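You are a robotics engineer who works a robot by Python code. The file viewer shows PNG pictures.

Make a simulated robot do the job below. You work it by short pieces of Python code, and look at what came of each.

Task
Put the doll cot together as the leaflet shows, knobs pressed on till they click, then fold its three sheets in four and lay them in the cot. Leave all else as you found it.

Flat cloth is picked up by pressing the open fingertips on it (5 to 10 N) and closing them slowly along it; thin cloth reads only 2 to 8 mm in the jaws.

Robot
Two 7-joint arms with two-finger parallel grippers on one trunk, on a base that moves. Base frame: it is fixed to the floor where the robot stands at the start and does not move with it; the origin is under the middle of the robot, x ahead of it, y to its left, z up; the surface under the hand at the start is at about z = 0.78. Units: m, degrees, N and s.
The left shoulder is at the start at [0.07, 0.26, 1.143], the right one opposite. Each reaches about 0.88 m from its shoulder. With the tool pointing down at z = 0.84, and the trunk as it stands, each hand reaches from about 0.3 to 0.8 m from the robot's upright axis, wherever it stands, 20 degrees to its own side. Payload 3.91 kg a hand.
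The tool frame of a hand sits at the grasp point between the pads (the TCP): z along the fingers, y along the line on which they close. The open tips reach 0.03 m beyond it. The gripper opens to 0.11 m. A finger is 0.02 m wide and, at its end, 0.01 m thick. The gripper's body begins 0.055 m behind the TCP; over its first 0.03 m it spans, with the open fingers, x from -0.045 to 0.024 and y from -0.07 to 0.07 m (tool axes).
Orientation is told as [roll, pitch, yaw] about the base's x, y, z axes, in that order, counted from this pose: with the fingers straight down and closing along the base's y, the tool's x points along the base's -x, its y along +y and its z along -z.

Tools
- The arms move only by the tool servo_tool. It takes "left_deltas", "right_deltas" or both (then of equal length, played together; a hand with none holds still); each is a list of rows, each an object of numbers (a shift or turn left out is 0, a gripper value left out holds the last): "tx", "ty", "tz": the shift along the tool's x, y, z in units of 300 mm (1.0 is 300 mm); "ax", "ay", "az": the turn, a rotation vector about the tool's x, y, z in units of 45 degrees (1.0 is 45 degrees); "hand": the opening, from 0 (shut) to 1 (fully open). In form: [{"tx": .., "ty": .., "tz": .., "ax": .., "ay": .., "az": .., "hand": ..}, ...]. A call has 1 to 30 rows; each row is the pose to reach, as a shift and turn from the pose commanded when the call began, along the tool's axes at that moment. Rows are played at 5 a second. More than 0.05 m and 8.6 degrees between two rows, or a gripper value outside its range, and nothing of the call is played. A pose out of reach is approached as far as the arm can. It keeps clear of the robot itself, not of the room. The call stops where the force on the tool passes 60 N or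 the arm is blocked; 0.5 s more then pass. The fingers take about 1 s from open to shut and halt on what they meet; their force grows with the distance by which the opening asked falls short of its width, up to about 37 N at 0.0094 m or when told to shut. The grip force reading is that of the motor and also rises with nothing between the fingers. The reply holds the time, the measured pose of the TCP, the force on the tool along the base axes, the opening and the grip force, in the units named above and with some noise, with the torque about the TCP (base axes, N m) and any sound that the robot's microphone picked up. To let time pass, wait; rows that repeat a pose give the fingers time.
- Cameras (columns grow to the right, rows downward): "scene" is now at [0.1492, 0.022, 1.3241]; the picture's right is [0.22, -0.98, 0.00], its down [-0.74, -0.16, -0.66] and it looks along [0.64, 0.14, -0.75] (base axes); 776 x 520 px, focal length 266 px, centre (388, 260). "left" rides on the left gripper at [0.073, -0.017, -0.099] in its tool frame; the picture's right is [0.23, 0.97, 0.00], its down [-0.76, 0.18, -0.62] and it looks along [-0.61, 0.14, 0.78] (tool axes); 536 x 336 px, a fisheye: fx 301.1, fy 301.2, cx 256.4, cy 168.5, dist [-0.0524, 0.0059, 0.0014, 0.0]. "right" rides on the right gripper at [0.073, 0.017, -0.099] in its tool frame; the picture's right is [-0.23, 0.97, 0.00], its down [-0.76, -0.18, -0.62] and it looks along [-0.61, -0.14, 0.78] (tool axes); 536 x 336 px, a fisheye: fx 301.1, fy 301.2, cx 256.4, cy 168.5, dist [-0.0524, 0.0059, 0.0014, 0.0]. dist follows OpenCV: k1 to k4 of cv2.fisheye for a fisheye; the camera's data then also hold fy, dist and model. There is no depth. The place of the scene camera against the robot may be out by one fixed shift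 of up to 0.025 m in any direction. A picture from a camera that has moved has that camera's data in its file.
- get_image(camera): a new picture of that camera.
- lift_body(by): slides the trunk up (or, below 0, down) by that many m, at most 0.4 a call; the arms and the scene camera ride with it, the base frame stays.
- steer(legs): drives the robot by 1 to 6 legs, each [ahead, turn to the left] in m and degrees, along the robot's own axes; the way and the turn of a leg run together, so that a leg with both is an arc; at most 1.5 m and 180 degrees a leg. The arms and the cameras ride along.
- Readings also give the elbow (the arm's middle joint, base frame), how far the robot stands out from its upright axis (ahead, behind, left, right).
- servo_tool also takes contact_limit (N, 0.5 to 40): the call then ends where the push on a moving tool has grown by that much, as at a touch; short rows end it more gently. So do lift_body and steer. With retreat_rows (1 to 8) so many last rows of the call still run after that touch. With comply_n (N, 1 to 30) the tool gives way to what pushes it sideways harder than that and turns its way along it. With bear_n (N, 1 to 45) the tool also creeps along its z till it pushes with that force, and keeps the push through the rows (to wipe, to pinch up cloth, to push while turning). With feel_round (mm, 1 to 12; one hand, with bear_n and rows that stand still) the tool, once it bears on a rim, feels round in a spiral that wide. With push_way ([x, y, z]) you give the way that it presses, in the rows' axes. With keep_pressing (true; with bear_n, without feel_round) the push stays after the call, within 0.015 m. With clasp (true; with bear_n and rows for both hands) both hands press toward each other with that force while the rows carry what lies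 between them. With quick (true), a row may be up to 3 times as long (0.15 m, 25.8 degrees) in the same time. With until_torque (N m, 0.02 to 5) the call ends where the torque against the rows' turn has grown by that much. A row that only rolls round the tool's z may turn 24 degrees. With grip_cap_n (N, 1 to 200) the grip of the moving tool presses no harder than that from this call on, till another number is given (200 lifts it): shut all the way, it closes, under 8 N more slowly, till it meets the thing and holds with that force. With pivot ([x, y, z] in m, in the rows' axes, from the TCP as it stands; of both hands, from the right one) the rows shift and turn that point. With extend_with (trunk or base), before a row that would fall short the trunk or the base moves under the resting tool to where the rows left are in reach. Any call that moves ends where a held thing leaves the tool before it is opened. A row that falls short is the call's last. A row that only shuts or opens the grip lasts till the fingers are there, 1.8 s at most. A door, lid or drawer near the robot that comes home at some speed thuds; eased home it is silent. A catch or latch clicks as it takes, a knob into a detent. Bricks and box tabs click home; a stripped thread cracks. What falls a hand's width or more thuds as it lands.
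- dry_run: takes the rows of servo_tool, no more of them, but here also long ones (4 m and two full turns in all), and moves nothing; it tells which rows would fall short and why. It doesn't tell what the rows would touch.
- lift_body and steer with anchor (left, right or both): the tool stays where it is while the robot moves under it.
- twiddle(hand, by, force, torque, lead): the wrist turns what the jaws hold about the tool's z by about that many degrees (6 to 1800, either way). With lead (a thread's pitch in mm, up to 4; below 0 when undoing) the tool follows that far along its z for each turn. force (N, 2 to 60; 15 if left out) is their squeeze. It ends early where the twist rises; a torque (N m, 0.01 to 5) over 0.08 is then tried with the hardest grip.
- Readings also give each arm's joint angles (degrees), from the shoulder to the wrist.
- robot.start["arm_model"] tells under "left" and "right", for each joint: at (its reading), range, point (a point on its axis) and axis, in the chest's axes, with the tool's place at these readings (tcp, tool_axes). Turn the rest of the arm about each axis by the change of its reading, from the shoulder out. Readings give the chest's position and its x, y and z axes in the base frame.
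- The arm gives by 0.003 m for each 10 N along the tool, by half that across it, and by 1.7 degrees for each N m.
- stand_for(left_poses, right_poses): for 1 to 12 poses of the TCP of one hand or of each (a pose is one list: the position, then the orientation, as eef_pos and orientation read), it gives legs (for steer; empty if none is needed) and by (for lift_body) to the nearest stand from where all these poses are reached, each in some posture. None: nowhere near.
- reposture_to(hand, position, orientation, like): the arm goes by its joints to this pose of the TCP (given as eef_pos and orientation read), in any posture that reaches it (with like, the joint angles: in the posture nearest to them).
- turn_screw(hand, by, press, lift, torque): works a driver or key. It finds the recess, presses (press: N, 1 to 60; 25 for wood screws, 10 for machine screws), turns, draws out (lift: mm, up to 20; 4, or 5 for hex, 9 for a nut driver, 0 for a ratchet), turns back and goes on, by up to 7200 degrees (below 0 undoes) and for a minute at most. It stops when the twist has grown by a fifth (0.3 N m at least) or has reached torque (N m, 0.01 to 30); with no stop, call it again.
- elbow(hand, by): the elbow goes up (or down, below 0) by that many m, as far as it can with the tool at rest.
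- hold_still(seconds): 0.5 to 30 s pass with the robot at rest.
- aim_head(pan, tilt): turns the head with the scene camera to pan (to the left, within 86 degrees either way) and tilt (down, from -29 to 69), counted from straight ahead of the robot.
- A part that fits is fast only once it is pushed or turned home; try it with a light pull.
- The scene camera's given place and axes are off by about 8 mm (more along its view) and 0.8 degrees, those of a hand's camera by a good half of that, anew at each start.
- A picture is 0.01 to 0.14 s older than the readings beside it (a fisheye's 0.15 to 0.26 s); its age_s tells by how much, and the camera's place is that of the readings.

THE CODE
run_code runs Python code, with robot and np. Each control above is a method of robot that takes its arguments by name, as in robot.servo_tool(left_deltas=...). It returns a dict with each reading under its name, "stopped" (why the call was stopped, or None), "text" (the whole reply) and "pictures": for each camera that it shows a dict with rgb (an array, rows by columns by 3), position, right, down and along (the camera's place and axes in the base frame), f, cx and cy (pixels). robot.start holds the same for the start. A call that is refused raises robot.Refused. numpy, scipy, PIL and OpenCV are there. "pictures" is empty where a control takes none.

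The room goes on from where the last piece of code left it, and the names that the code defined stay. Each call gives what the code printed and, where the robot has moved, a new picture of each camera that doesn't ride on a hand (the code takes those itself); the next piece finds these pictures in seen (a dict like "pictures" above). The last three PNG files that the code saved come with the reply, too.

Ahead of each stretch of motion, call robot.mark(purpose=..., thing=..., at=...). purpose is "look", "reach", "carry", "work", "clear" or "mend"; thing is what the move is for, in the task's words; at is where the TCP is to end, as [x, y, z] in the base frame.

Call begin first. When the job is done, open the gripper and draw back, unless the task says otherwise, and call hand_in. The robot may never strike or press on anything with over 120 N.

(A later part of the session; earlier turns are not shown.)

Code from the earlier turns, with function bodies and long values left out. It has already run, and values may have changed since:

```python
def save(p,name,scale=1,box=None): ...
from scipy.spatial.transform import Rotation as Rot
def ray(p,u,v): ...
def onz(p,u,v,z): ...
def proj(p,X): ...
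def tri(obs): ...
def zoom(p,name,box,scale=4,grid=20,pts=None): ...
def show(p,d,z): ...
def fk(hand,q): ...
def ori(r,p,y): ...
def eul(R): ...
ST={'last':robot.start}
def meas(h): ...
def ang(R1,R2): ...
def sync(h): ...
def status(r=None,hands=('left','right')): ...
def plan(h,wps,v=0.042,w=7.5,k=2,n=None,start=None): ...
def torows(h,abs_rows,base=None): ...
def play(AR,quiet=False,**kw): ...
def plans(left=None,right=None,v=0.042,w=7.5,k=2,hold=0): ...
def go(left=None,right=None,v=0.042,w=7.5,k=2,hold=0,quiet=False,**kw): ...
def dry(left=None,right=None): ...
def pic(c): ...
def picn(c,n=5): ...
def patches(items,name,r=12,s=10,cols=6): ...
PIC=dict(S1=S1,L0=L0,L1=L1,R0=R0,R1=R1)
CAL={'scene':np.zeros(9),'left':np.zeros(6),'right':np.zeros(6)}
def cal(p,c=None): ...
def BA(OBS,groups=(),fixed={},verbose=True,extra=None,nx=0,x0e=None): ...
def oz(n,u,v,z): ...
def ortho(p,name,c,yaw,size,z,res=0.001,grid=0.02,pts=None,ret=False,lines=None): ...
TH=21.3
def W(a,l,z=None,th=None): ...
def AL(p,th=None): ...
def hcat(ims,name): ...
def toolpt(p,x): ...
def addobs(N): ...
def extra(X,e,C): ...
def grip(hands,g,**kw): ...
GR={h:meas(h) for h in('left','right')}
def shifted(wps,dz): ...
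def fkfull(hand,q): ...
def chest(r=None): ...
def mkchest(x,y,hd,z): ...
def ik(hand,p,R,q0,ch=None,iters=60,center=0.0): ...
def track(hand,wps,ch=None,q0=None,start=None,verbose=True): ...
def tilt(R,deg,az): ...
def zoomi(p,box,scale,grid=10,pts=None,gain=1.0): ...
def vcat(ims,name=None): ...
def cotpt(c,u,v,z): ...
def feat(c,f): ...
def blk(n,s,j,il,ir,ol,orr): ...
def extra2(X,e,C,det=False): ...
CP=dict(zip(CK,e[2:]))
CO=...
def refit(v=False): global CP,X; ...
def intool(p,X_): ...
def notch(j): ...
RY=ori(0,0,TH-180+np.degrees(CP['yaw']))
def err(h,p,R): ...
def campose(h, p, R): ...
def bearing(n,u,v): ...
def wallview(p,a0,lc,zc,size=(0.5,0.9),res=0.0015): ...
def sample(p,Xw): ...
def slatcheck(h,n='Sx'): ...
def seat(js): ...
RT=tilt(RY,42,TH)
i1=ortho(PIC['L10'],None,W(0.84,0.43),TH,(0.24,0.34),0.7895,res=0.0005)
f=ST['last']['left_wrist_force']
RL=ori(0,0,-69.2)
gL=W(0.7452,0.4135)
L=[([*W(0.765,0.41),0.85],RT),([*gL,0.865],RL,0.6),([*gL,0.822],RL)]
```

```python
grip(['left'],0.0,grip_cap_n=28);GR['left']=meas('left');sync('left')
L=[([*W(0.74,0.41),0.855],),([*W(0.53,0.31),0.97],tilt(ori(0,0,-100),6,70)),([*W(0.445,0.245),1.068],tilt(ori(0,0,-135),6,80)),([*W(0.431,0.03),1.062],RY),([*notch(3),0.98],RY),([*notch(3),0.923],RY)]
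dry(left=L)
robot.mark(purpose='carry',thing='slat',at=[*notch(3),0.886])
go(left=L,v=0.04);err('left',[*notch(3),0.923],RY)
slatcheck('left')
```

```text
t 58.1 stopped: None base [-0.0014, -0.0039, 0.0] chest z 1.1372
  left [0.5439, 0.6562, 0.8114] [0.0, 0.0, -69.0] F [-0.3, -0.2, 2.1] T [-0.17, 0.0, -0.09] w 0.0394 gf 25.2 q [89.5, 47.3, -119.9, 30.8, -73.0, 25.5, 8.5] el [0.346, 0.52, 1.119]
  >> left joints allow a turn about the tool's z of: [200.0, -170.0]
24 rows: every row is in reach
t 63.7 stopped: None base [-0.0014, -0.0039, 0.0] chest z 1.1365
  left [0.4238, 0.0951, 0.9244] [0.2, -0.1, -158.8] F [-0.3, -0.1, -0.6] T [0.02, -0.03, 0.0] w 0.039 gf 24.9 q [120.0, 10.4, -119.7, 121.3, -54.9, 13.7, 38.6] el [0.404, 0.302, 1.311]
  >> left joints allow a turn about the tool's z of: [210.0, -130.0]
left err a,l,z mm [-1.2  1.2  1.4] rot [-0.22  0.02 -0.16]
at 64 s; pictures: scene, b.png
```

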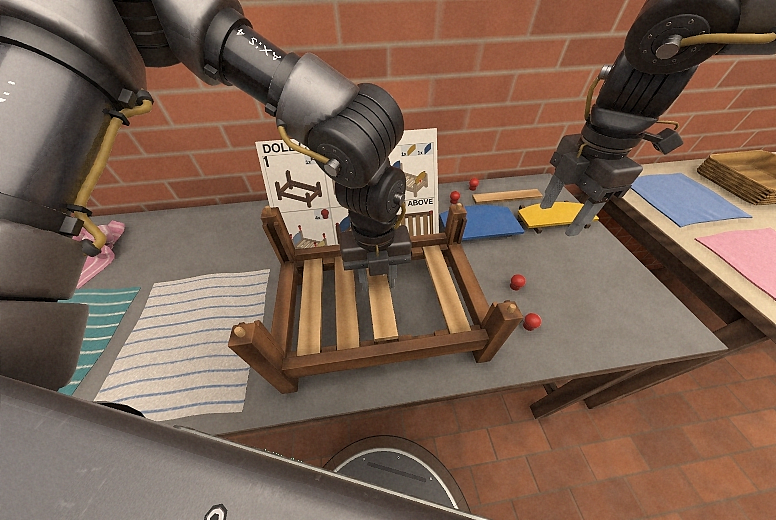

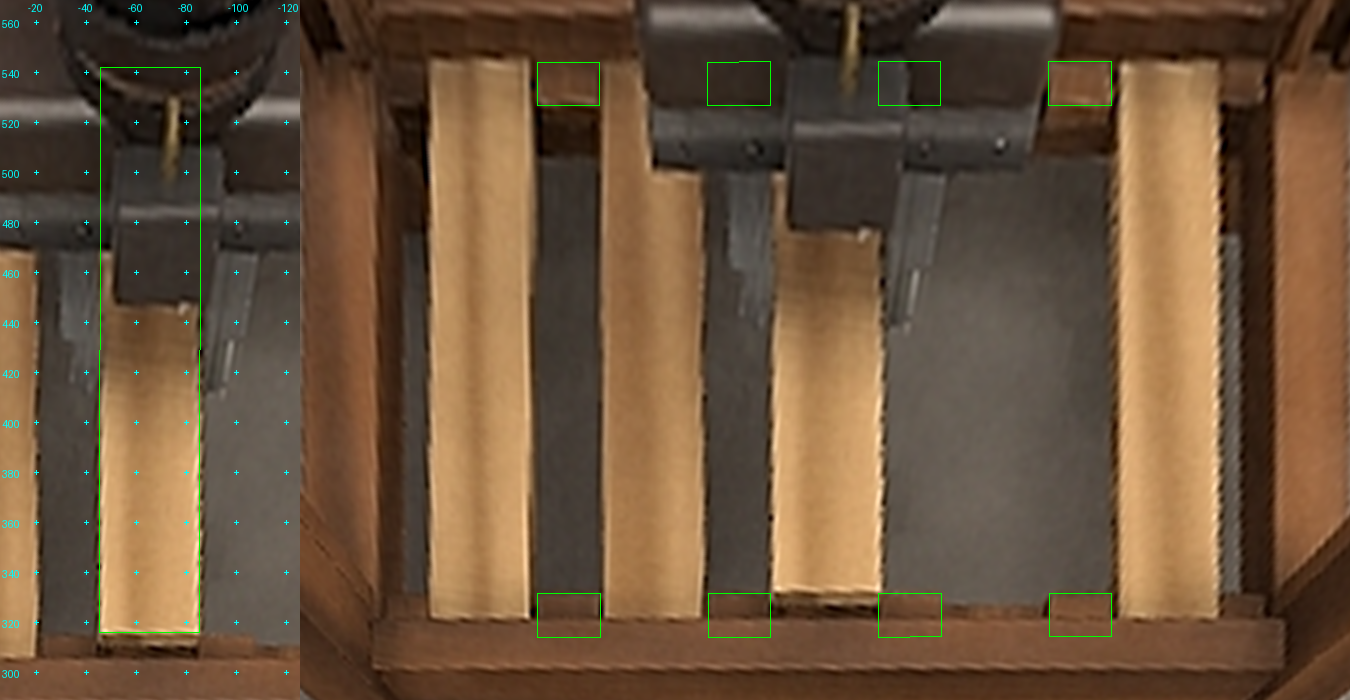

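```python
ok=seat({'left':3});print(ok)
if ok:
    sync('left');robot.mark(purpose='clear',thing='slat',at=[*notch(3),1.03]);grip(['left'],0.44,quiet=True)
def Ra(zdir,xdir):
    """tool rotation from finger direction and camera-side direction, both in (a,l,z)"""
    z=np.array([*W(zdir[0],zdir[1]),zdir[2]],float);z/=np.linalg.norm(z);x=np.array([*W(xdir[0],xdir[1]),xdir[2]],float);x-=z*(x@z);x/=np.linalg.norm(x)
    return np.array([x,np.cross(z,x),z]).T
def stand(a,l,rel,z): return mkchest(*W(a,l),TH+rel,z)
def test(h,poses,ch,q0=None,vb=True):
    q=np.array(q0 if q0 is not None else ST['last'][h+'_joint angles']);prev=None;res=[]
    for nm,p,R in poses:
        if prev is None: prev=(ch[0]+ch[1]@fk(h,q)[0],ch[1]@fk(h,q)[1],1)
        worst=0
        for pp,RR_,g in plan(h,[(p,R)],start=prev,v=0.07,w=14,k=0):
            q,e,a,el=ik(h,pp,RR_,q,ch,iters=20,center=0.06);worst=max(worst,e+a*0.004)
        prev=(p,R,1);res.append((worst,e+a*0.004))
        if vb: print(f'{nm:10s}',q.round(0),'end',round(e,4),round(a,1),'worst',round(worst,3),'elbow',AL(el).round(2))
    return q,res
D=(0,0,-1)
s20,c20=np.sin(np.radians(20)),np.cos(np.radians(20))
RP=[('s5 hover',W(0.78,-0.54,0.88),Ra(D,(0,-1,0))),('s5',W(0.803,-0.54,0.812),Ra(D,(0,-1,0))),('up',W(0.6,-0.48,0.98),Ra(D,(1,-1,0))),('cross',W(0.44,-0.36,1.03),Ra(D,(1,0,0))),('cross',W(0.431,-0.2,1.03),Ra(D,(1,0,0))),('n4',W(0.431,-0.135,0.886),Ra(D,(1,0,0))),
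('cross',W(0.431,-0.2,1.03),Ra(D,(1,0,0))),('pre',W(0.55,-0.40,0.95),Ra((1,0,-1),(0,-1,0))),('scoop',W(0.61,-0.40,0.83),Ra((c20,0,-s20),(0,-1,0)))]
for st in[(0.10,-0.19,10,1.25),(0.10,-0.19,10,1.33)]:
    print(st);test('right',RP,stand(*st))
```

```text
t 66.3 stopped: stopped in row 9 (left hand): the force on the tool changed by as much as was asked; the commanded pose now lies on the row's line, as far along as the tool got base [-0.0014, -0.0039, 0.0] chest z 1.1364
  left [0.4255, 0.0942, 0.8863] [0.2, -0.1, -158.8] F [-0.2, -0.1, 0.7] T [0.05, -0.04, 0.01] w 0.039 gf 24.9 q [114.9, 9.2, -121.7, 120.0, -54.6, 8.6, 37.7] el [0.42, 0.295, 1.281]
  >> left joints allow a turn about the tool's z of: [210.0, -130.0] | stopped in row 9 (left hand): the force on the tool changed by as much as was asked; the commanded pose now lies on the row's line, as far along as the tool got
left err a,l,z mm [ 0.1 -0.3  0.3] rot [-0.22  0.02 -0.16]
True
(0.1, -0.19, 10, 1.25)
s5 hover   [  90.   38. -121.   57.  -64.   16.   33.] end 0.0 0.0 worst 0.0 elbow [ 0.56 -0.59  1.23]
s5         [  78.   26. -122.   29.  -60.   26.   23.] end 0.0 0.0 worst 0.0 elbow [ 0.57 -0.52  1.16]
up         [ 103.   56. -111.  119.  -78.    2.   27.] end 0.0 0.0 worst 0.0 elbow [ 0.5  -0.68  1.29]
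cross      [ 133.   18. -146.  143.  -35.    5.   24.] end 0.03 5.2 worst 0.051 elbow [ 0.51 -0.48  1.48]
cross      [ 130.   -3. -125.  136.  -37.    6.   49.] end 0.0 0.0 worst 0.029 elbow [ 0.5  -0.33  1.48]
n4         [  99.  -11. -123.  117.  -55.   -7.   43.] end 0.0 0.0 worst 0.0 elbow [ 0.56 -0.28  1.29]
cross      [ 115.    4. -107.  137.  -61.    7.   51.] end 0.0 0.0 worst 0.0 elbow [ 0.55 -0.37  1.4 ]
pre        [ 101.   17. -146.  143.  -83.  -64.  147.] end 0.0324 4.7 worst 0.058 elbow [ 0.59 -0.46  1.29]
scoop      [  67.   32. -130.  115.  -61. -109.  103.] end 0.0 0.0 worst 0.0 elbow [ 0.54 -0.56  1.1 ]
(0.1, -0.19, 10, 1.33)
s5 hover   [  79.   33. -118.   44.  -58.   17.   28.] end 0.0 0.0 worst 0.0 elbow [ 0.56 -0.56  1.25]
s5         [  67.   18. -146.   14.  -36.   45.   43.] end 0.0033 0.7 worst 0.006 elbow [ 0.55 -0.48  1.17]
up         [  87.   55. -105.  113.  -75.   -8.   22.] end 0.0 0.0 worst 0.0 elbow [ 0.5  -0.68  1.31]
cross      [ 116.   17. -146.  143.  -39.  -14.   25.] end 0.0171 2.8 worst 0.028 elbow [ 0.57 -0.47  1.47]
cross      [ 113.   -5. -126.  133.  -47.   -6.   48.] end 0.0 0.0 worst 0.008 elbow [ 0.55 -0.32  1.46]
n4         [  84.   -9. -124.  107.  -60.  -15.   34.] end 0.0 0.0 worst 0.0 elbow [ 0.56 -0.29  1.27]
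cross      [ 101.    2. -112.  133.  -66.   -6.   48.] end 0.0 0.0 worst 0.0 elbow [ 0.58 -0.35  1.39]
pre        [  87.   20. -146.  134.  -83.  -75.  142.] end 0.017 5.1 worst 0.038 elbow [ 0.59 -0.48  1.29]
scoop      [  60.   20. -139.   96.  -68. -105.  122.] end 0.0 0.0 worst 0.0 elbow [ 0.53 -0.49  1.13]
at 67 s; pictures: scene
```

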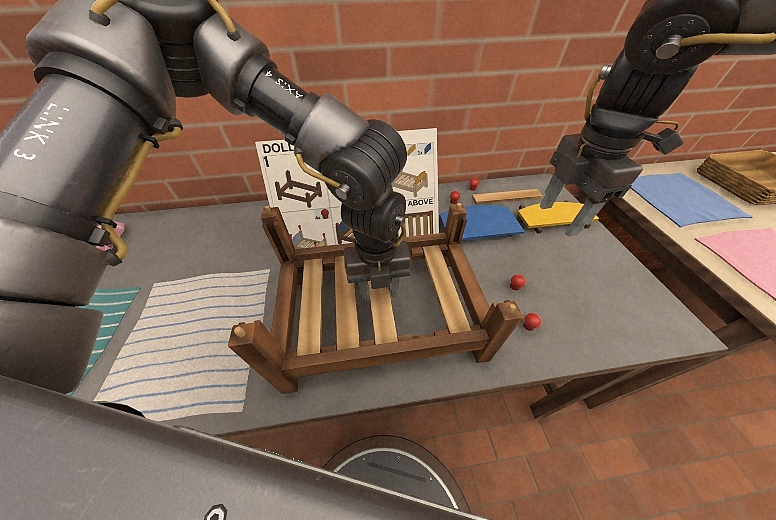

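```python
sync('left');sync('right')
L=[([*notch(3),0.93],None,0.5),([*W(0.431,-0.03),0.985],RY,0.6)]
R=[([0.44,-0.62,0.96],ori(0,0,-290),0.6)]
dry(left=L,right=R)
st=stand(0.137,0,21,1.25)
test('right',[('pre',W(0.137,0,0)+Rot.from_euler('z',42,degrees=True).apply([0.44,-0.62,1.07]),ori(0,0,-248)),('s5 hover',W(0.79,-0.54,0.88),Ra(D,(0,-1,0))),('s5',W(0.803,-0.54,0.812),Ra(D,(0,-1,0)))],st)
print(AL(W(0.137,0,0)+Rot.from_euler('z',42,degrees=True).apply([0.44,-0.62,1.07])))
```

```text
13 rows: every row is in reach
pre        [ 137.   67. -143.   84.  -83.   17.   30.] end 0.0 0.0 worst 0.0 elbow [ 0.54 -0.49  1.35]
s5 hover   [  89.   68. -123.   50.  -63.   21.    8.] end 0.0 0.0 worst 0.0 elbow [ 0.57 -0.48  1.23]
s5         [  73.   59. -121.   33.  -54.   30.    8.] end 0.0 0.0 worst 0.0 elbow [ 0.6  -0.43  1.17]
[ 0.7677 -0.4244  1.07  ]
at 67 s; pictures: scene
```

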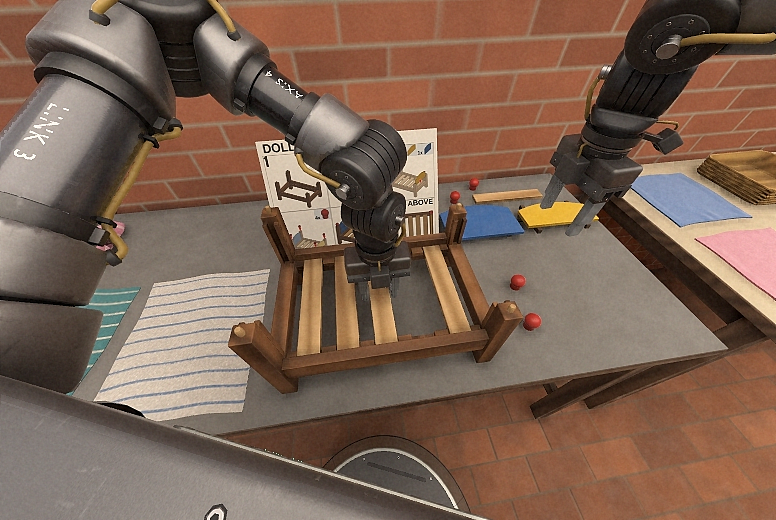

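```python
robot.mark(purpose='clear',thing='slat',at=[*W(0.431,-0.03),0.985])
go(left=L,right=R)
robot.mark(purpose='reach',thing='slat',at=[*W(0.768,-0.424),1.07])
def base(fn,**kw):
    r=getattr(robot,fn)(**kw);ST['last']=r
    for h in('left','right'): sync(h)
    status(r);return r
base('lift_body',by=0.115)
base('steer',legs=[[0.14,42]])
def picn(c,n=5):
    ps=[pic(c) for i in range(n)]
    p=dict(ps[-1]); p['rgb']=np.clip(np.mean([np.array(q['rgb'],float) for q in ps],0)+.5,0,255).astype(np.uint8)
    if c!='scene': p['tool']=meas(c)
    p['cam']=c;p['heading']=ST['last']['robot x, y, heading'][2]
    return p
PIC['R12']=picn('right',4);PIC['S12']=picn('scene',4)
save(PIC['R12'],'r.png',2.5);ortho(PIC['R12'],'b.png',W(0.70,-0.40),TH,(0.45,0.45),0.7895,res=0.0005)
```

```text
t 70.1 stopped: None base [-0.0014, -0.0039, 0.0] chest z 1.1356
  left [0.4119, 0.1283, 0.9852] [-0.1, 0.0, -158.5] F [0.1, -0.2, -0.1] T [0.03, 0.0, -0.01] w 0.0659 gf 0.0 q [127.7, 17.2, -116.1, 126.2, -58.1, 21.3, 38.1] el [0.371, 0.346, 1.351]
  right [0.4395, -0.6204, 0.9599] [-0.1, -0.2, 70.0] F [0.0, 0.2, -0.3] T [-0.02, 0.0, 0.01] w 0.0651 gf 0.1 q [136.5, 67.1, -142.0, 83.9, -83.8, 17.2, 29.9] el [0.201, -0.601, 1.238]
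  >> left joints allow a turn about the tool's z of: [210.0, -130.0] | right joints allow a turn about the tool's z of: [140.0, -200.0]
t 72.1 stopped: None base [-0.0014, -0.0039, 0.0] chest z 1.2512
  left [0.4127, 0.1278, 1.0997] [-0.2, 0.0, -158.5] F [0.1, -0.4, -0.1] T [0.06, 0.01, -0.01] w 0.0659 gf 0.1 q [128.0, 16.9, -116.8, 126.1, -57.3, 21.2, 38.1] el [0.37, 0.344, 1.468]
  right [0.4403, -0.62, 1.0744] [-0.1, -0.2, 70.0] F [-0.3, -0.1, -0.3] T [0.01, -0.05, 0.0] w 0.0651 gf 0.1 q [136.5, 67.1, -142.2, 84.0, -83.6, 17.3, 30.1] el [0.201, -0.601, 1.354]
t 74.5 stopped: None base [0.131, 0.0449, 40.8] chest z 1.2512
  left [0.3593, 0.414, 1.1005] [-0.2, 0.1, -117.8] F [-0.1, 0.0, 0.0] T [0.0, -0.01, 0.0] w 0.0659 gf 0.0 q [128.1, 17.1, -116.8, 126.1, -57.4, 21.3, 38.0] el [0.186, 0.551, 1.468]
  right [0.8689, -0.1353, 1.0747] [-0.1, -0.2, 110.8] F [0.3, -0.1, -0.2] T [0.02, 0.04, 0.01] w 0.0651 gf 0.0 q [136.5, 67.1, -142.1, 84.0, -83.7, 17.2, 30.0] el [0.676, -0.276, 1.354]
at 75 s; pictures: scene, r.png, b.png
```

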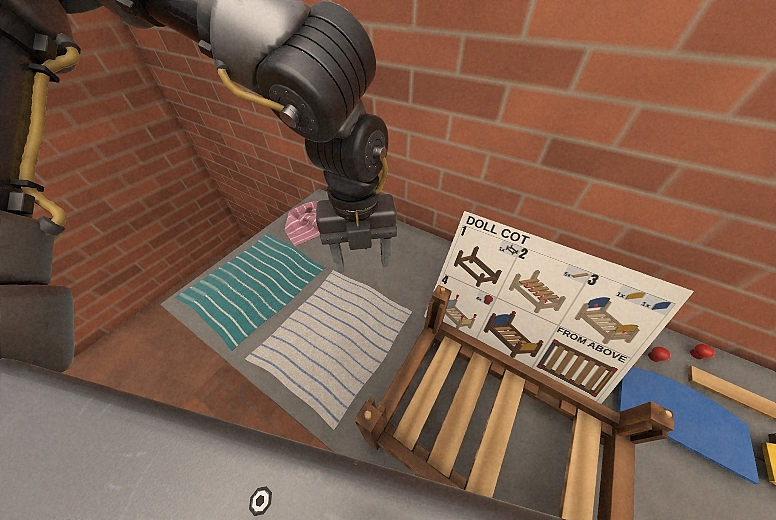

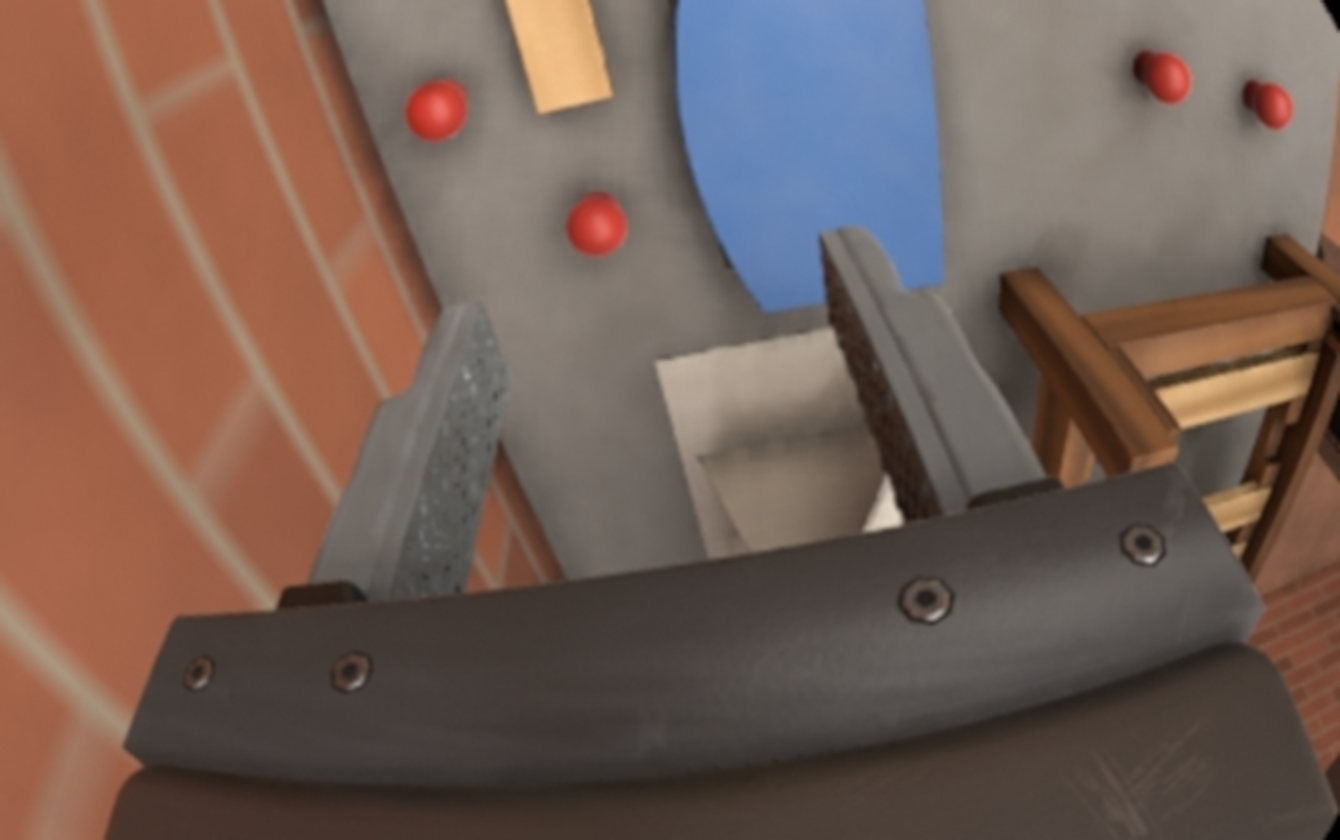

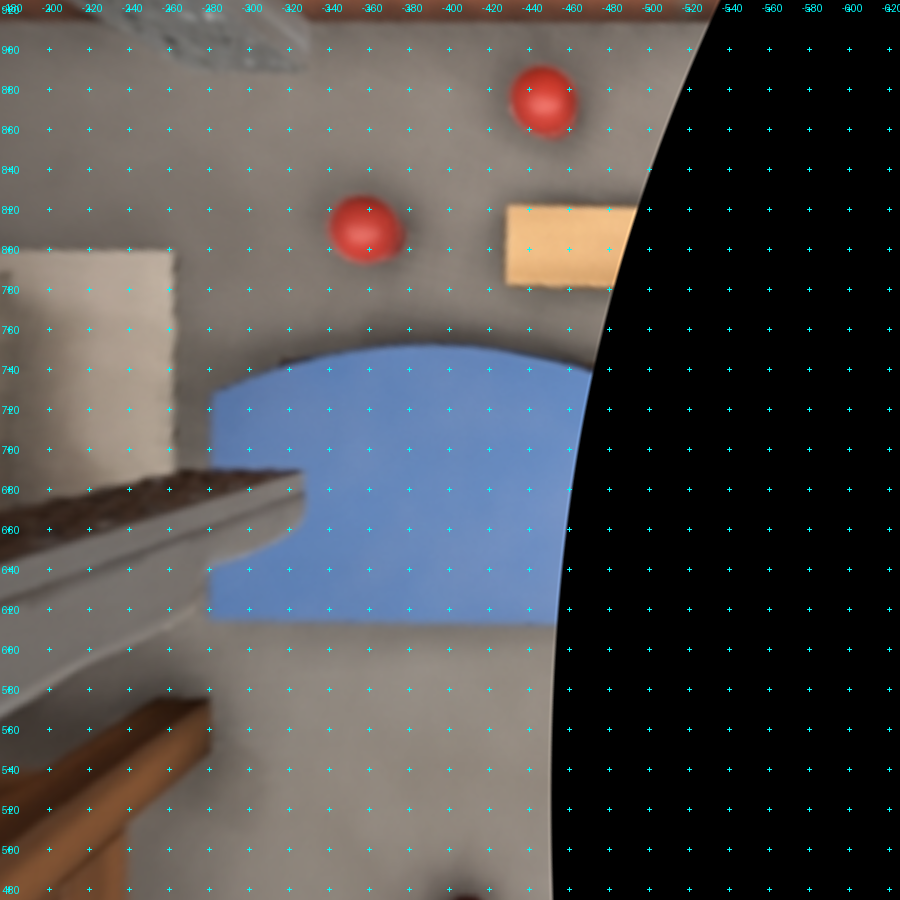

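```python
RR=ori(0,0,TH+90-0.5)
robot.mark(purpose='reach',thing='slat',at=[*W(0.801,-0.5415),0.8115])
go(right=[([*W(0.795,-0.57),0.95],RR)]);
PIC['R13']=picn('right',5)
save(PIC['R13'],'r.png',2.5);ortho(PIC['R13'],'b.png',W(0.72,-0.50),TH,(0.42,0.42),0.7895,res=0.0005)
```

```text
t 76.4 stopped: None base [0.131, 0.0449, 40.8] chest z 1.2525
  right [0.9474, -0.2419, 0.9505] [-0.1, 0.1, 110.8] F [0.1, -0.2, -0.2] T [0.03, 0.02, 0.02] w 0.0651 gf 0.1 q [100.8, 65.2, -130.4, 43.8, -71.0, 24.8, 1.1] el [0.709, -0.238, 1.267]
  >> right joints allow a turn about the tool's z of: [180.0, -180.0]
at 76 s; pictures: scene, r.png, b.png
```

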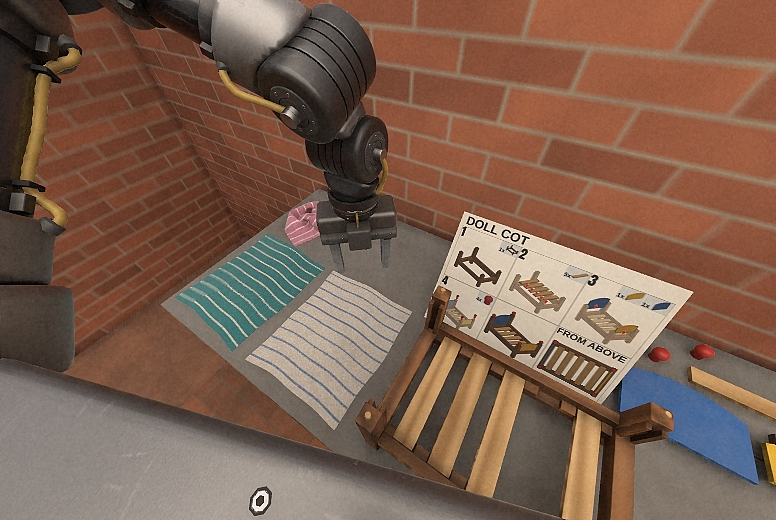

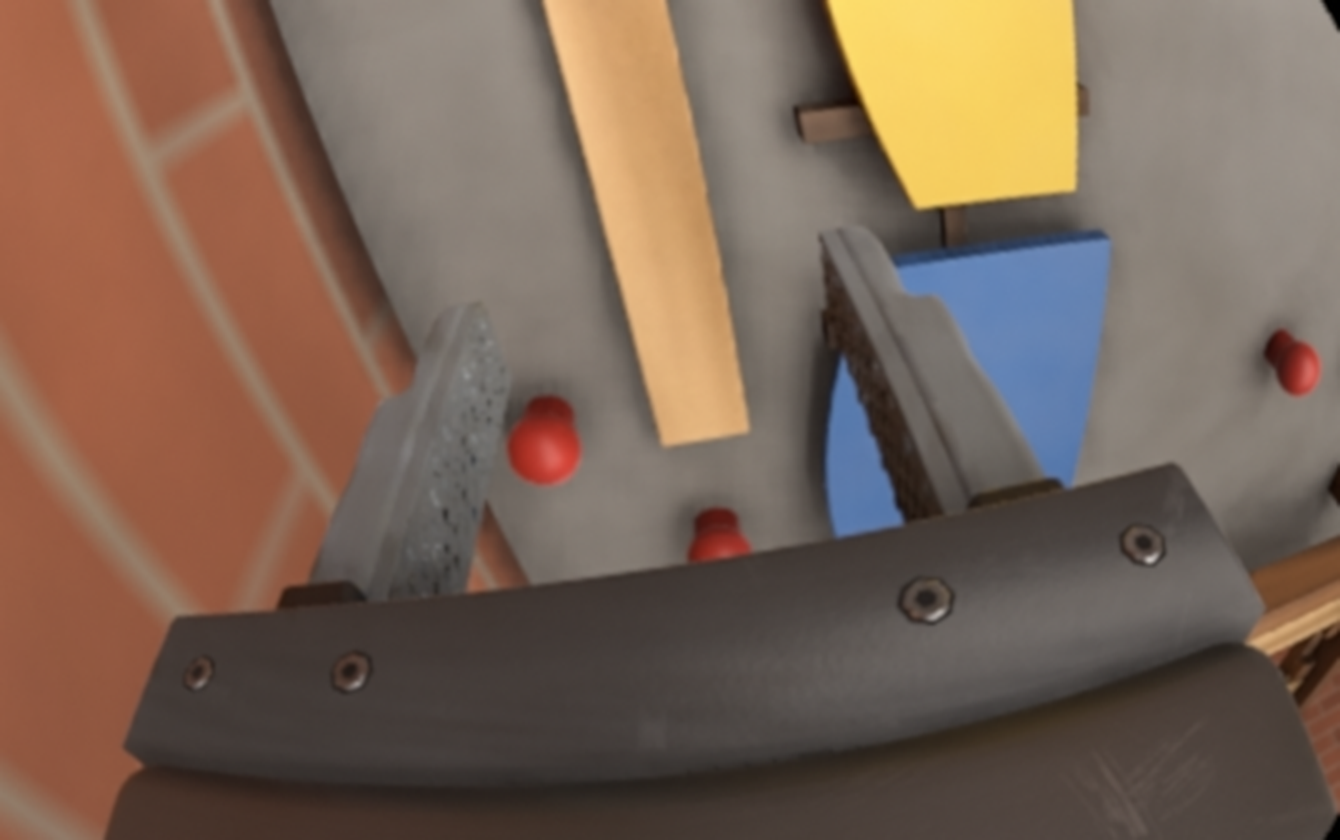

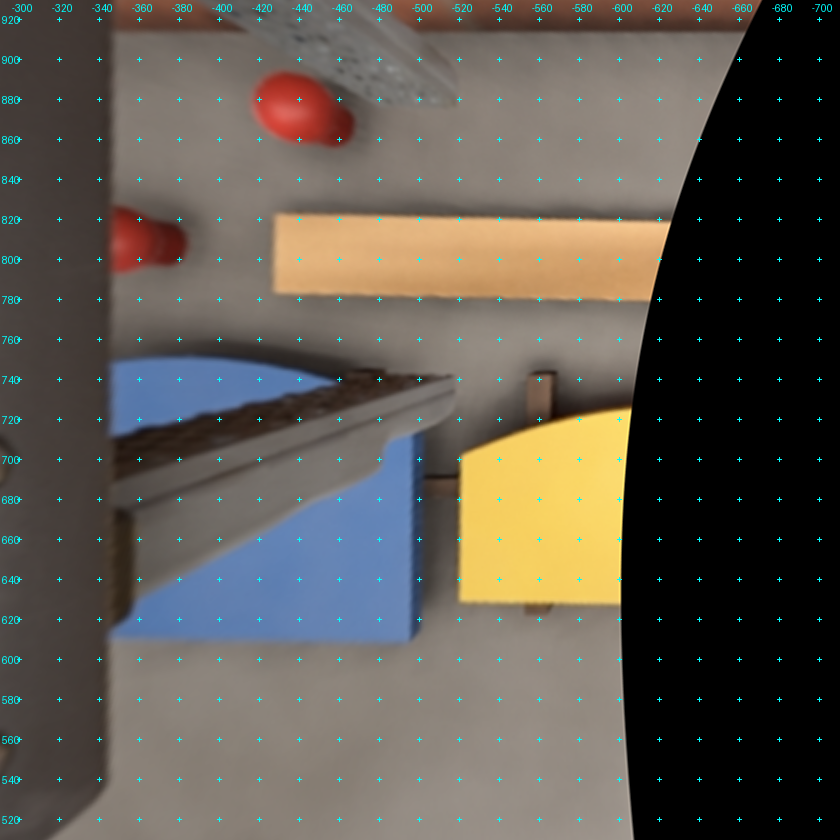

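```python
sync('right');RR=ori(0,0,TH+90-1.1);gR=W(0.8008,-0.5407)
go(right=[([*gR,0.85],RR),([*gR,0.8118],RR,None,0.022)],v=0.035,k=1.5);err('right',[*gR,0.8118],RR)
PIC['R14']=picn('right',4);PIC['S14']=picn('scene',3)
hcat([ortho(PIC['R14'],None,W(0.76,-0.53),TH,(0.3,0.2),0.7895,res=0.0005),ortho(PIC['S14'],None,W(0.76,-0.47),TH,(0.3,0.3),0.7895,res=0.0005)],'b.png');save(PIC['R14'],'r.png',2)
```

```text
t 78.2 stopped: None base [0.131, 0.0449, 40.8] chest z 1.2525
  right [0.9419, -0.2121, 0.8111] [0.1, 0.1, 110.3] F [0.1, -0.2, -0.3] T [0.03, 0.02, 0.01] w 0.0651 gf 0.1 q [74.8, 57.4, -123.1, 36.1, -52.3, 29.5, 11.9] el [0.715, -0.195, 1.177]
  >> right joints allow a turn about the tool's z of: [180.0, -200.0]
right err a,l,z mm [-0.3  0.9 -0.7] rot [-0.13  0.06  0.1 ]
at 78 s; pictures: scene, b.png, r.png
```

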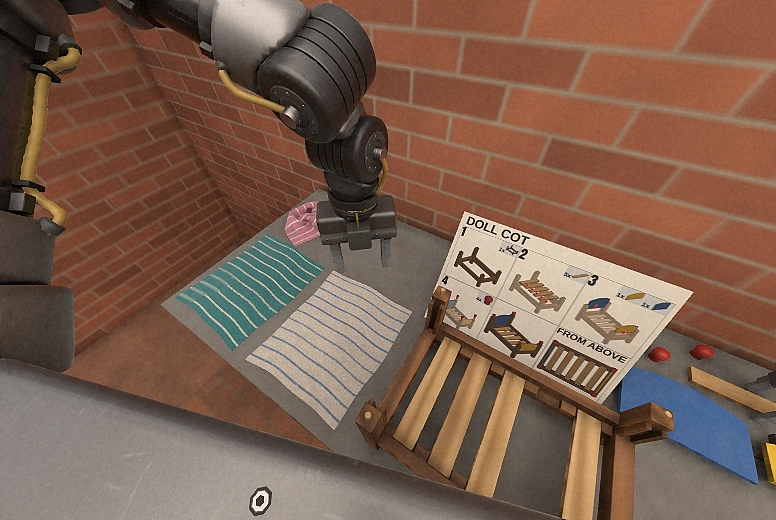

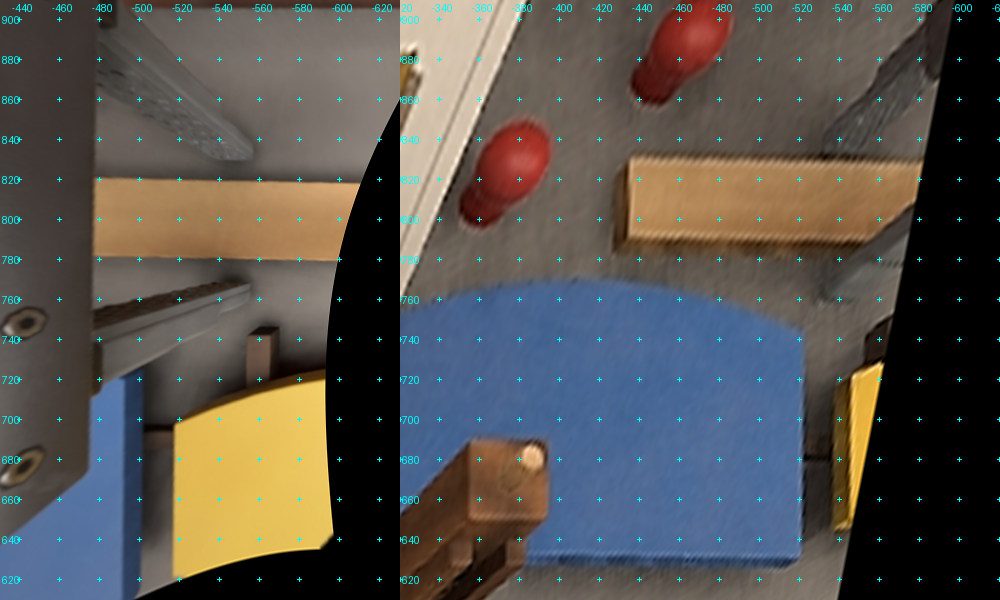

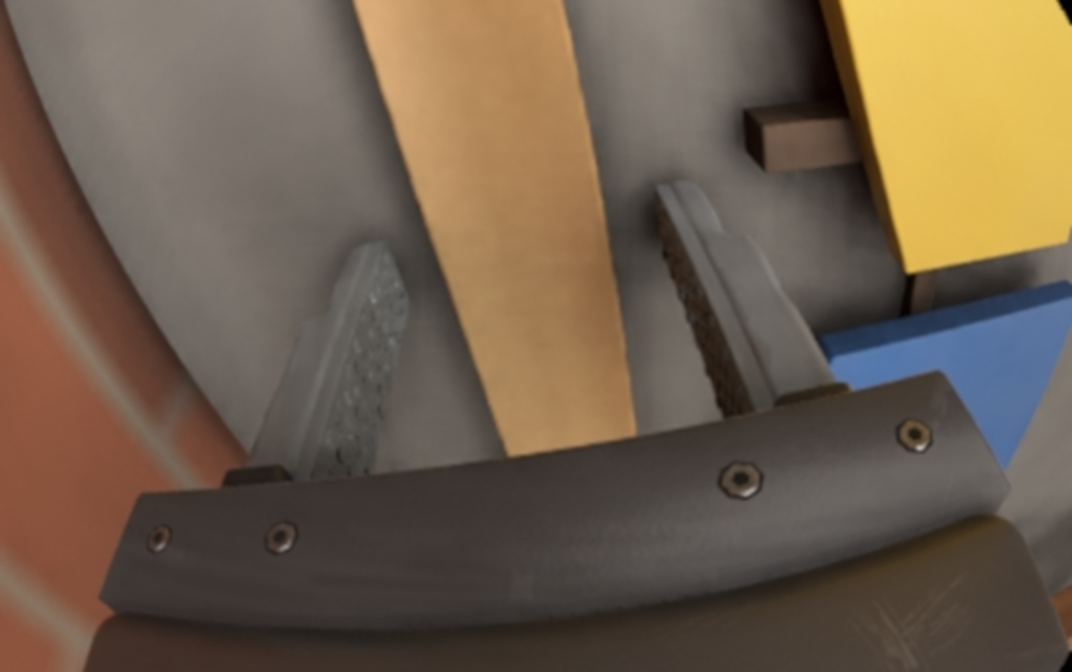

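```python
grip(['right'],0.0,grip_cap_n=28);GR['right']=meas('right');sync('right')
s,c=np.sin(np.radians(20)),np.cos(np.radians(20))
RP=[('up',W(0.6,-0.5,0.97),Ra(D,(1,-1,0))),('cross',W(0.46,-0.36,1.03),Ra(D,(1,0,0))),('cross',W(0.431,-0.2,1.03),Ra(D,(1,0,0))),('n4',W(0.431,-0.135,0.886),Ra(D,(1,0,0))),
('cross',W(0.431,-0.2,1.03),Ra(D,(1,0,0))),('pre',W(0.55,-0.42,1.0),Ra((1,0,-1.5),(0,-1,0))),('scoop',W(0.60,-0.40,0.83),Ra((c,0,-s),(0,-1,0))),('lift',W(0.60,-0.42,1.08),Ra((1,0.3,-0.2),(0,-1,0))),
('hand',W(0.48,-0.14,1.10),Ra((0,1,0),(1,0,0))),('ypre',W(0.6,-0.55,1.0),Ra((0.3,0,-1),(0,-1,0))),('yellow',W(0.683,-0.625,0.82),Ra((0,-s,-c),(0,-1,0))),('yup',W(0.6,-0.55,1.0),Ra((1,0,-1),(0,-1,0))),('yins',W(0.42,-0.28,1.03),Ra((s,c,0),(1,0,0))),('yins',W(0.42,-0.28,0.945),Ra((s,c,0),(1,0,0)))]
LP=[('hand',W(0.48,-0.03,1.10),Ra((0,-1,0),(1,0,0))),('over',W(0.431,0.123,1.15),Ra(D,(1,0,0))),('in',W(0.431,0.123,1.02),Ra(D,(1,0,0)))]
for st in[(-0.013,-0.06,19.5,1.25),(0,0,0,1.25)]:
    print(st);test('right',RP,stand(*st));test('left',LP,stand(*st))
```

```text
t 79.7 stopped: None base [0.131, 0.0449, 40.8] chest z 1.2525
  right [0.9425, -0.2125, 0.8119] [0.1, 0.0, 110.3] F [-0.3, -0.3, 0.4] T [0.03, -0.02, -0.01] w 0.039 gf 25.1 q [74.9, 57.3, -123.3, 35.6, -52.4, 29.9, 11.7] el [0.7149, -0.194, 1.177]
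  >> right joints allow a turn about the tool's z of: [180.0, -200.0]
(-0.013, -0.06, 19.5, 1.25)
up         [ 103.   74. -112.   84.  -82.    4.  -16.] end 0.0 0.0 worst 0.0 elbow [ 0.38 -0.58  1.27]
cross      [ 129.   73. -127.  135.  -83.    8.  -12.] end 0.0 0.0 worst 0.0 elbow [ 0.37 -0.58  1.32]
cross      [ 117.   44. -117.  141.  -70.    6.   23.] end 0.0 0.0 worst 0.0 elbow [ 0.47 -0.42  1.37]
n4         [  93.   31. -119.  126.  -66.  -14.   21.] end 0.0 0.0 worst 0.0 elbow [ 0.52 -0.33  1.25]
cross      [ 116.   44. -115.  141.  -72.    7.   23.] end 0.0 0.0 worst 0.0 elbow [ 0.47 -0.42  1.36]
pre        [ 102.   90. -107.  131.  -67.  -32.   54.] end 0.0 0.0 worst 0.0 elbow [ 0.29 -0.63  1.25]
scoop      [  44.   65. -120.  101.   71.  -45.  -20.] end 0.0 0.0 worst 0.0 elbow [ 0.36 -0.56  1.11]
lift       [ 52. 101. -95. 127.  36. -24. -12.] end 0.0 0.0 worst 0.0 elbow [ 0.24 -0.65  1.27]
hand       [ 53.  78. -79. 126.   7.  25. -23.] end 0.0 0.0 worst 0.0 elbow [ 0.35 -0.6   1.19]
ypre       [ 49.  88. -46.  93. -78.  -8.  23.] end 0.0 0.0 worst 0.0 elbow [ 0.3  -0.62  1.24]
yellow     [ 62.  48. -40.   5. -55. -44. -46.] end 0.0001 0.0 worst 0.0 elbow [ 0.46 -0.45  1.14]
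yup        [ 28. 106. -62. 112. -14. -20.  24.] end 0.0 0.0 worst 0.0 elbow [ 0.24 -0.64  1.33]
yins       [ 25.  94. -93. 129.  42.  30. -38.] end 0.0 0.0 worst 0.0 elbow [ 0.27 -0.64  1.25]
yins       [ 19.  83. -93. 117.  48.  33. -40.] end 0.0 0.0 worst 0.0 elbow [ 0.29 -0.62  1.17]
hand       [ 73.  15. -89.  89.  -8.  35. -20.] end 0.0 0.0 worst 0.0 elbow [0.28 0.39 1.14]
over       [ 126.    3. -110.   98.  -67.   33.  -14.] end 0.0 0.0 worst 0.0 elbow [0.27 0.3  1.46]
in         [ 112.    1. -115.  100.  -62.   17.  -11.] end 0.0 0.0 worst 0.0 elbow [0.31 0.31 1.38]
(0, 0, 0, 1.25)
up         [  99.   43. -118.   58.  -75.   17.  -29.] end 0.0 0.0 worst 0.0 elbow [ 0.37 -0.5   1.28]
cross      [ 114.   51. -116.  117.  -77.   10.  -27.] end 0.0 0.0 worst 0.0 elbow [ 0.31 -0.54  1.34]
cross      [ 112.   29. -112.  126.  -70.    9.    4.] end 0.0 0.0 worst 0.0 elbow [ 0.39 -0.42  1.37]
n4         [  93.   17. -117.  114.  -65.   -8.    4.] end 0.0 0.0 worst 0.0 elbow [ 0.44 -0.34  1.26]
cross      [ 113.   29. -113.  126.  -70.    9.    4.] end 0.0 0.0 worst 0.0 elbow [ 0.39 -0.42  1.37]
pre        [  97.   66. -104.  115.  -57.  -25.   42.] end 0.0 0.0 worst 0.0 elbow [ 0.25 -0.6   1.26]
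scoop      [  49.   54. -106.   91.   41.  -34.  -15.] end 0.0 0.0 worst 0.0 elbow [ 0.25 -0.55  1.08]
lift       [ 66.  78. -90. 114.  12. -18.  -7.] end 0.0 0.0 worst 0.0 elbow [ 0.17 -0.62  1.21]
hand       [ 67.  57. -86. 111.  -3.  36. -21.] end 0.0 0.0 worst 0.0 elbow [ 0.28 -0.56  1.16]
ypre       [ 92.  59. -93.  71. -73.  -2.  12.] end 0.0 0.0 worst 0.0 elbow [ 0.29 -0.57  1.26]
yellow     [  73.   22. -146.    9.  -47.   35.   17.] end 0.0462 7.2 worst 0.075 elbow [ 0.4  -0.39  1.12]
yup        [ 83.  45. -40.   3. -76.  -9. -57.] end 0.0783 19.8 worst 0.157 elbow [ 0.35 -0.51  1.24]
yins       [ -2.  40.  17. 116. -64.  30. -45.] end 0.0 0.0 worst 0.21 elbow [ 0.09 -0.51  0.97]
yins       [ -4.  42.   5. 104. -58.  34. -61.] end 0.0 0.0 worst 0.0 elbow [ 0.08 -0.52  0.97]
hand       [ 69.  35. -89. 110.  -1.  15. -20.] end 0.0 0.0 worst 0.0 elbow [0.38 0.45 1.13]
over       [ 126.   19. -104.  119.  -71.   28.   10.] end 0.0 0.0 worst 0.0 elbow [0.37 0.36 1.46]
in         [ 112.   17. -113.  121.  -65.   10.   12.] end 0.0 0.0 worst 0.0 elbow [0.42 0.34 1.38]
at 80 s; pictures: scene
```

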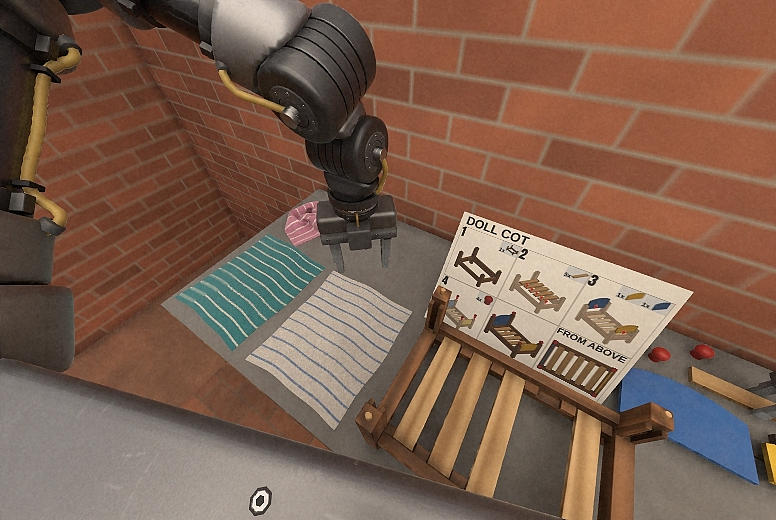

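```python
robot.mark(purpose='carry',thing='slat',at=[*notch(4),0.886])
go(right=[([*W(0.80,-0.54),0.86],),([*W(0.77,-0.50),0.95],ori(0,0,TH+110))])
base('steer',legs=[[-0.155,0]])
base('aim_head',pan=-30,tilt=50)
PIC['S15']=picn('scene',6);PIC['L15']=picn('left',3)
it=[]
FE=[('t',-1,1,-1,1),('t',-1,1,-1,-1),('t',-1,-1,-1,1),('t',-1,-1,-1,-1),('t',1,1,-1,1),('t',1,1,1,-1),('t',1,-1,-1,1),('t',1,-1,-1,-1),('f',-1,1,-1,1),('f',-1,1,-1,-1),('f',-1,-1,-1,1),('f',-1,-1,-1,-1),('b',1,3,'i',-1),('b',1,4,'i',1),('b',1,3,'o',-1),('b',1,4,'o',1),('b',-1,3,'i',-1),('b',-1,4,'i',1),('r',-1,1,'o'),('r',-1,-1,'o'),('r',1,1,'o'),('r',1,-1,'o')]
for i,f in enumerate(FE): it.append((str(i),PIC['S15'],*proj(cal(PIC['S15']),feat(CP,f))))
patches(it,'a.png',r=10,s=10)
```

```text
t 81.2 stopped: None base [0.131, 0.0449, 40.8] chest z 1.2525
  right [0.8988, -0.1864, 0.9503] [0.2, 0.2, 131.2] F [0.1, -0.1, -1.0] T [0.03, 0.02, 0.0] w 0.039 gf 25.4 q [104.0, 72.8, -120.6, 69.9, -75.3, 9.4, -3.2] el [0.689, -0.281, 1.27]
  >> right joints allow a turn about the tool's z of: [180.0, -170.0]
t 83.3 stopped: None base [0.0099, -0.0543, 40.7] chest z 1.2525
  left [0.2418, 0.313, 1.0999] [-0.2, 0.0, -117.8] F [0.0, 0.4, -0.3] T [-0.04, 0.0, 0.0] w 0.0659 gf 0.1 q [127.9, 17.0, -116.9, 126.2, -57.4, 21.1, 38.1] el [0.069, 0.4491, 1.469]
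  right [0.7805, -0.2893, 0.9492] [0.0, 0.1, 131.1] F [0.0, -0.3, -0.7] T [0.05, -0.01, 0.01] w 0.039 gf 25.1 q [103.9, 72.9, -120.5, 69.9, -75.0, 9.6, -3.2] el [0.569, -0.385, 1.27]
t 84.8 stopped: None base [0.0099, -0.0543, 40.7] chest z 1.2525
  left [0.2411, 0.3125, 1.1003] [-0.1, 0.0, -117.8] F [-0.1, -0.3, 0.0] T [0.05, -0.01, 0.0] w 0.0659 gf 0.0 q [127.9, 17.0, -116.9, 126.2, -57.4, 21.1, 38.1] el [0.069, 0.4491, 1.469]
  right [0.78, -0.2897, 0.9496] [-0.1, 0.1, 131.1] F [-0.1, -0.1, -1.0] T [0.02, -0.01, 0.0] w 0.039 gf 24.8 q [103.9, 72.9, -120.5, 69.9, -75.0, 9.6, -3.2] el [0.569, -0.385, 1.27]
at 85 s; pictures: scene, a.png
```

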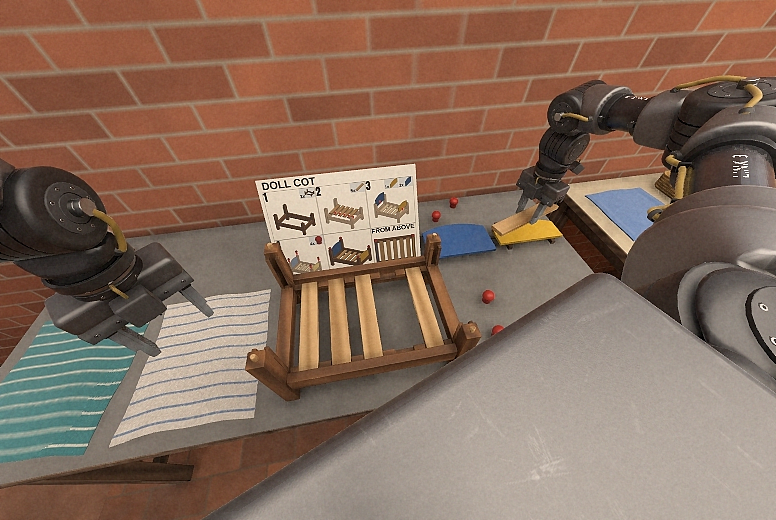

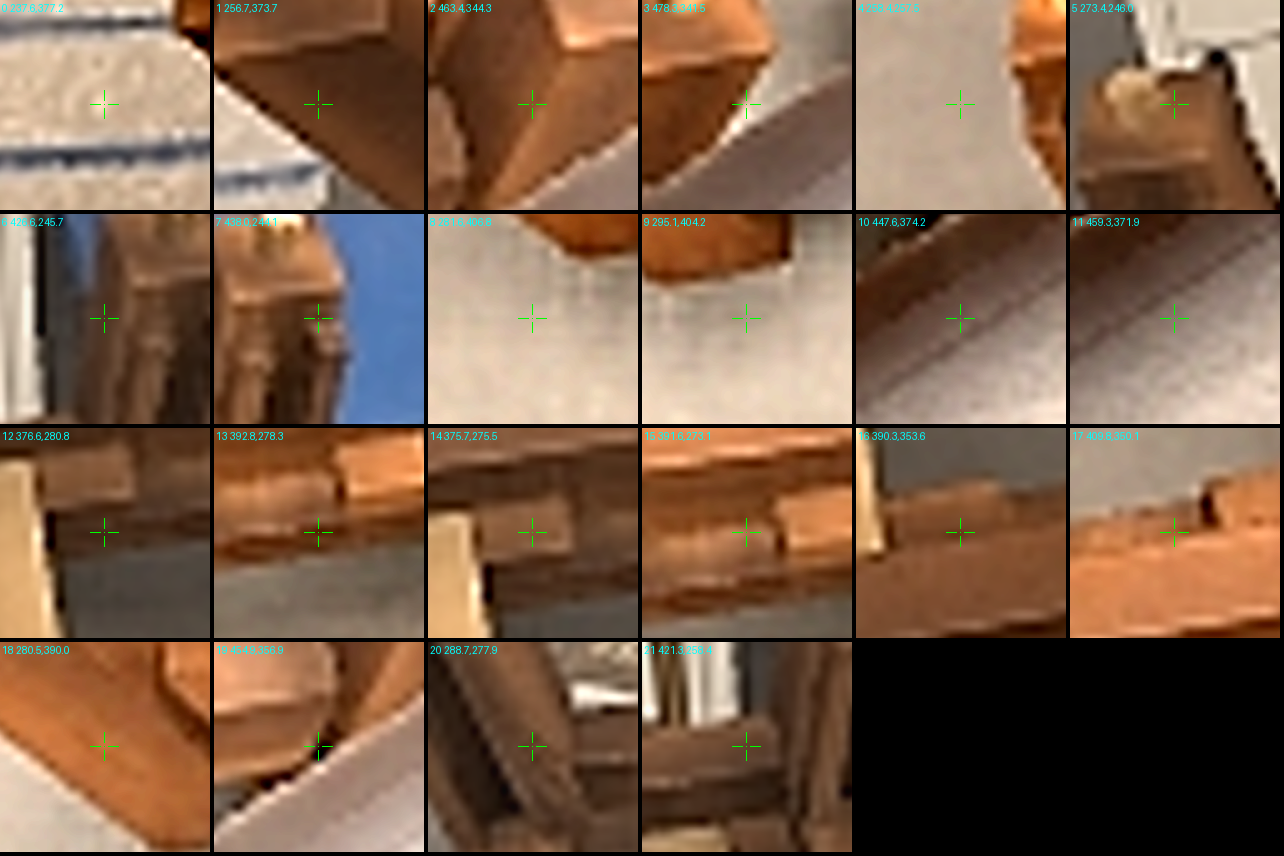

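```python
offs={0:(7.3,-7.5),1:(6.7,-7.3),2:(3.5,-5.3),3:(3,-5.8),4:(5,-3.8),5:(4.5,-3.7),6:(2.6,-3),7:(2.4,-3.2),8:(5.2,-5.7),9:(4.4,-5.7),12:(3,-3.2),13:(2.7,-3.3),14:(3.3,-3.5),15:(2.8,-3.6),16:(3.7,-5.2),17:(3.3,-4.7),18:(6.2,-6.3),19:(2.3,-4.8),20:(4,-3.7),21:(2.3,-3.2)}
CO15=[('S15',FE[i],(it[i][2]+d[0],it[i][3]+d[1])) for i,d in offs.items()]
for hd in(40.7,0):
    q=dict(PIC['S15']);q['heading']=hd;q=cal(q)
    print(hd,np.mean([proj(q,feat(CP,f))-uv for n,f,uv in CO15],0))
    q=dict(PIC['S14']);q['heading']=hd;print('  s5 left end in S14',AL(onz(cal(q),*proj(cal(PIC['S14']),W(0.830,-0.434,0.7895)),0.7895)))
```

```text
40.7 [-3.91   4.625]
  s5 left end in S14 [ 0.83   -0.434   0.7895]
0 [-0.034  -0.1939]
  s5 left end in S14 [ 0.82   -0.4244  0.7895]
at 85 s; pictures: none, as the robot has not moved
```

```python
for p in PIC.values(): p['heading']=0
def picn(c,n=5):
    ps=[pic(c) for i in range(n)]
    p=dict(ps[-1]); p['rgb']=np.clip(np.mean([np.array(q['rgb'],float) for q in ps],0)+.5,0,255).astype(np.uint8)
    if c!='scene': p['tool']=meas(c)
    p['cam']=c
    return p
CO+=CO15;CP['zl']=0.8526;refit();CP['zl']=0.8545;print(CAL)
RY=ori(0,0,TH-180+np.degrees(CP['yaw']))
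sync('right')
R=[([*W(0.50,-0.42),1.02],ori(0,0,TH+160)),([*W(0.46,-0.33),1.03],RY),([*W(0.435,-0.17),1.025],RY),([*notch(4),0.97],RY),([*notch(4),0.923],RY)]
dry(right=R)
```

```text
{'ca': 0.431, 'cl': -0.0665, 'yaw': 0.0011, 'Wa': 0.1252, 'Ll': 0.1898, 'ps': 0.0144, 'zh': 0.9967, 'zf': 0.9573, 'zr': 0.8806, 'ai': 0.1151, 'ao': 0.1355, 'zb': 0.8623, 'zl': 0.8526, 'ab': 0.0977, 'P': 0.0682, 'hb': 0.0126, 'peg': 0.0112, 'z0': 0.7795}
[('L5', ('l', 1, 3, 1), array([-0.6,  1.8])), ('L5', ('r', -1, -1, 'o'), array([ 1.7, -0.2])), ('L5', ('p', -1, -1), array([-0.1, -1.5])), ('R0', ('t', -1, -1, -1, 1), array([ 1.4, -0.8]))]
{'scene': array([ 0.0003,  0.0026, -0.0042, -0.0035, -0.0115,  0.0011, -0.0119,
       -0.0164, -0.0014]), 'left': array([ 0.0032,  0.0029, -0.0065, -0.0038,  0.0033, -0.0043]), 'right': array([-0.0028,  0.    ,  0.0023, -0.0008, -0.0001, -0.0028])}
18 rows: every row is in reach
at 85 s; pictures: scene
```

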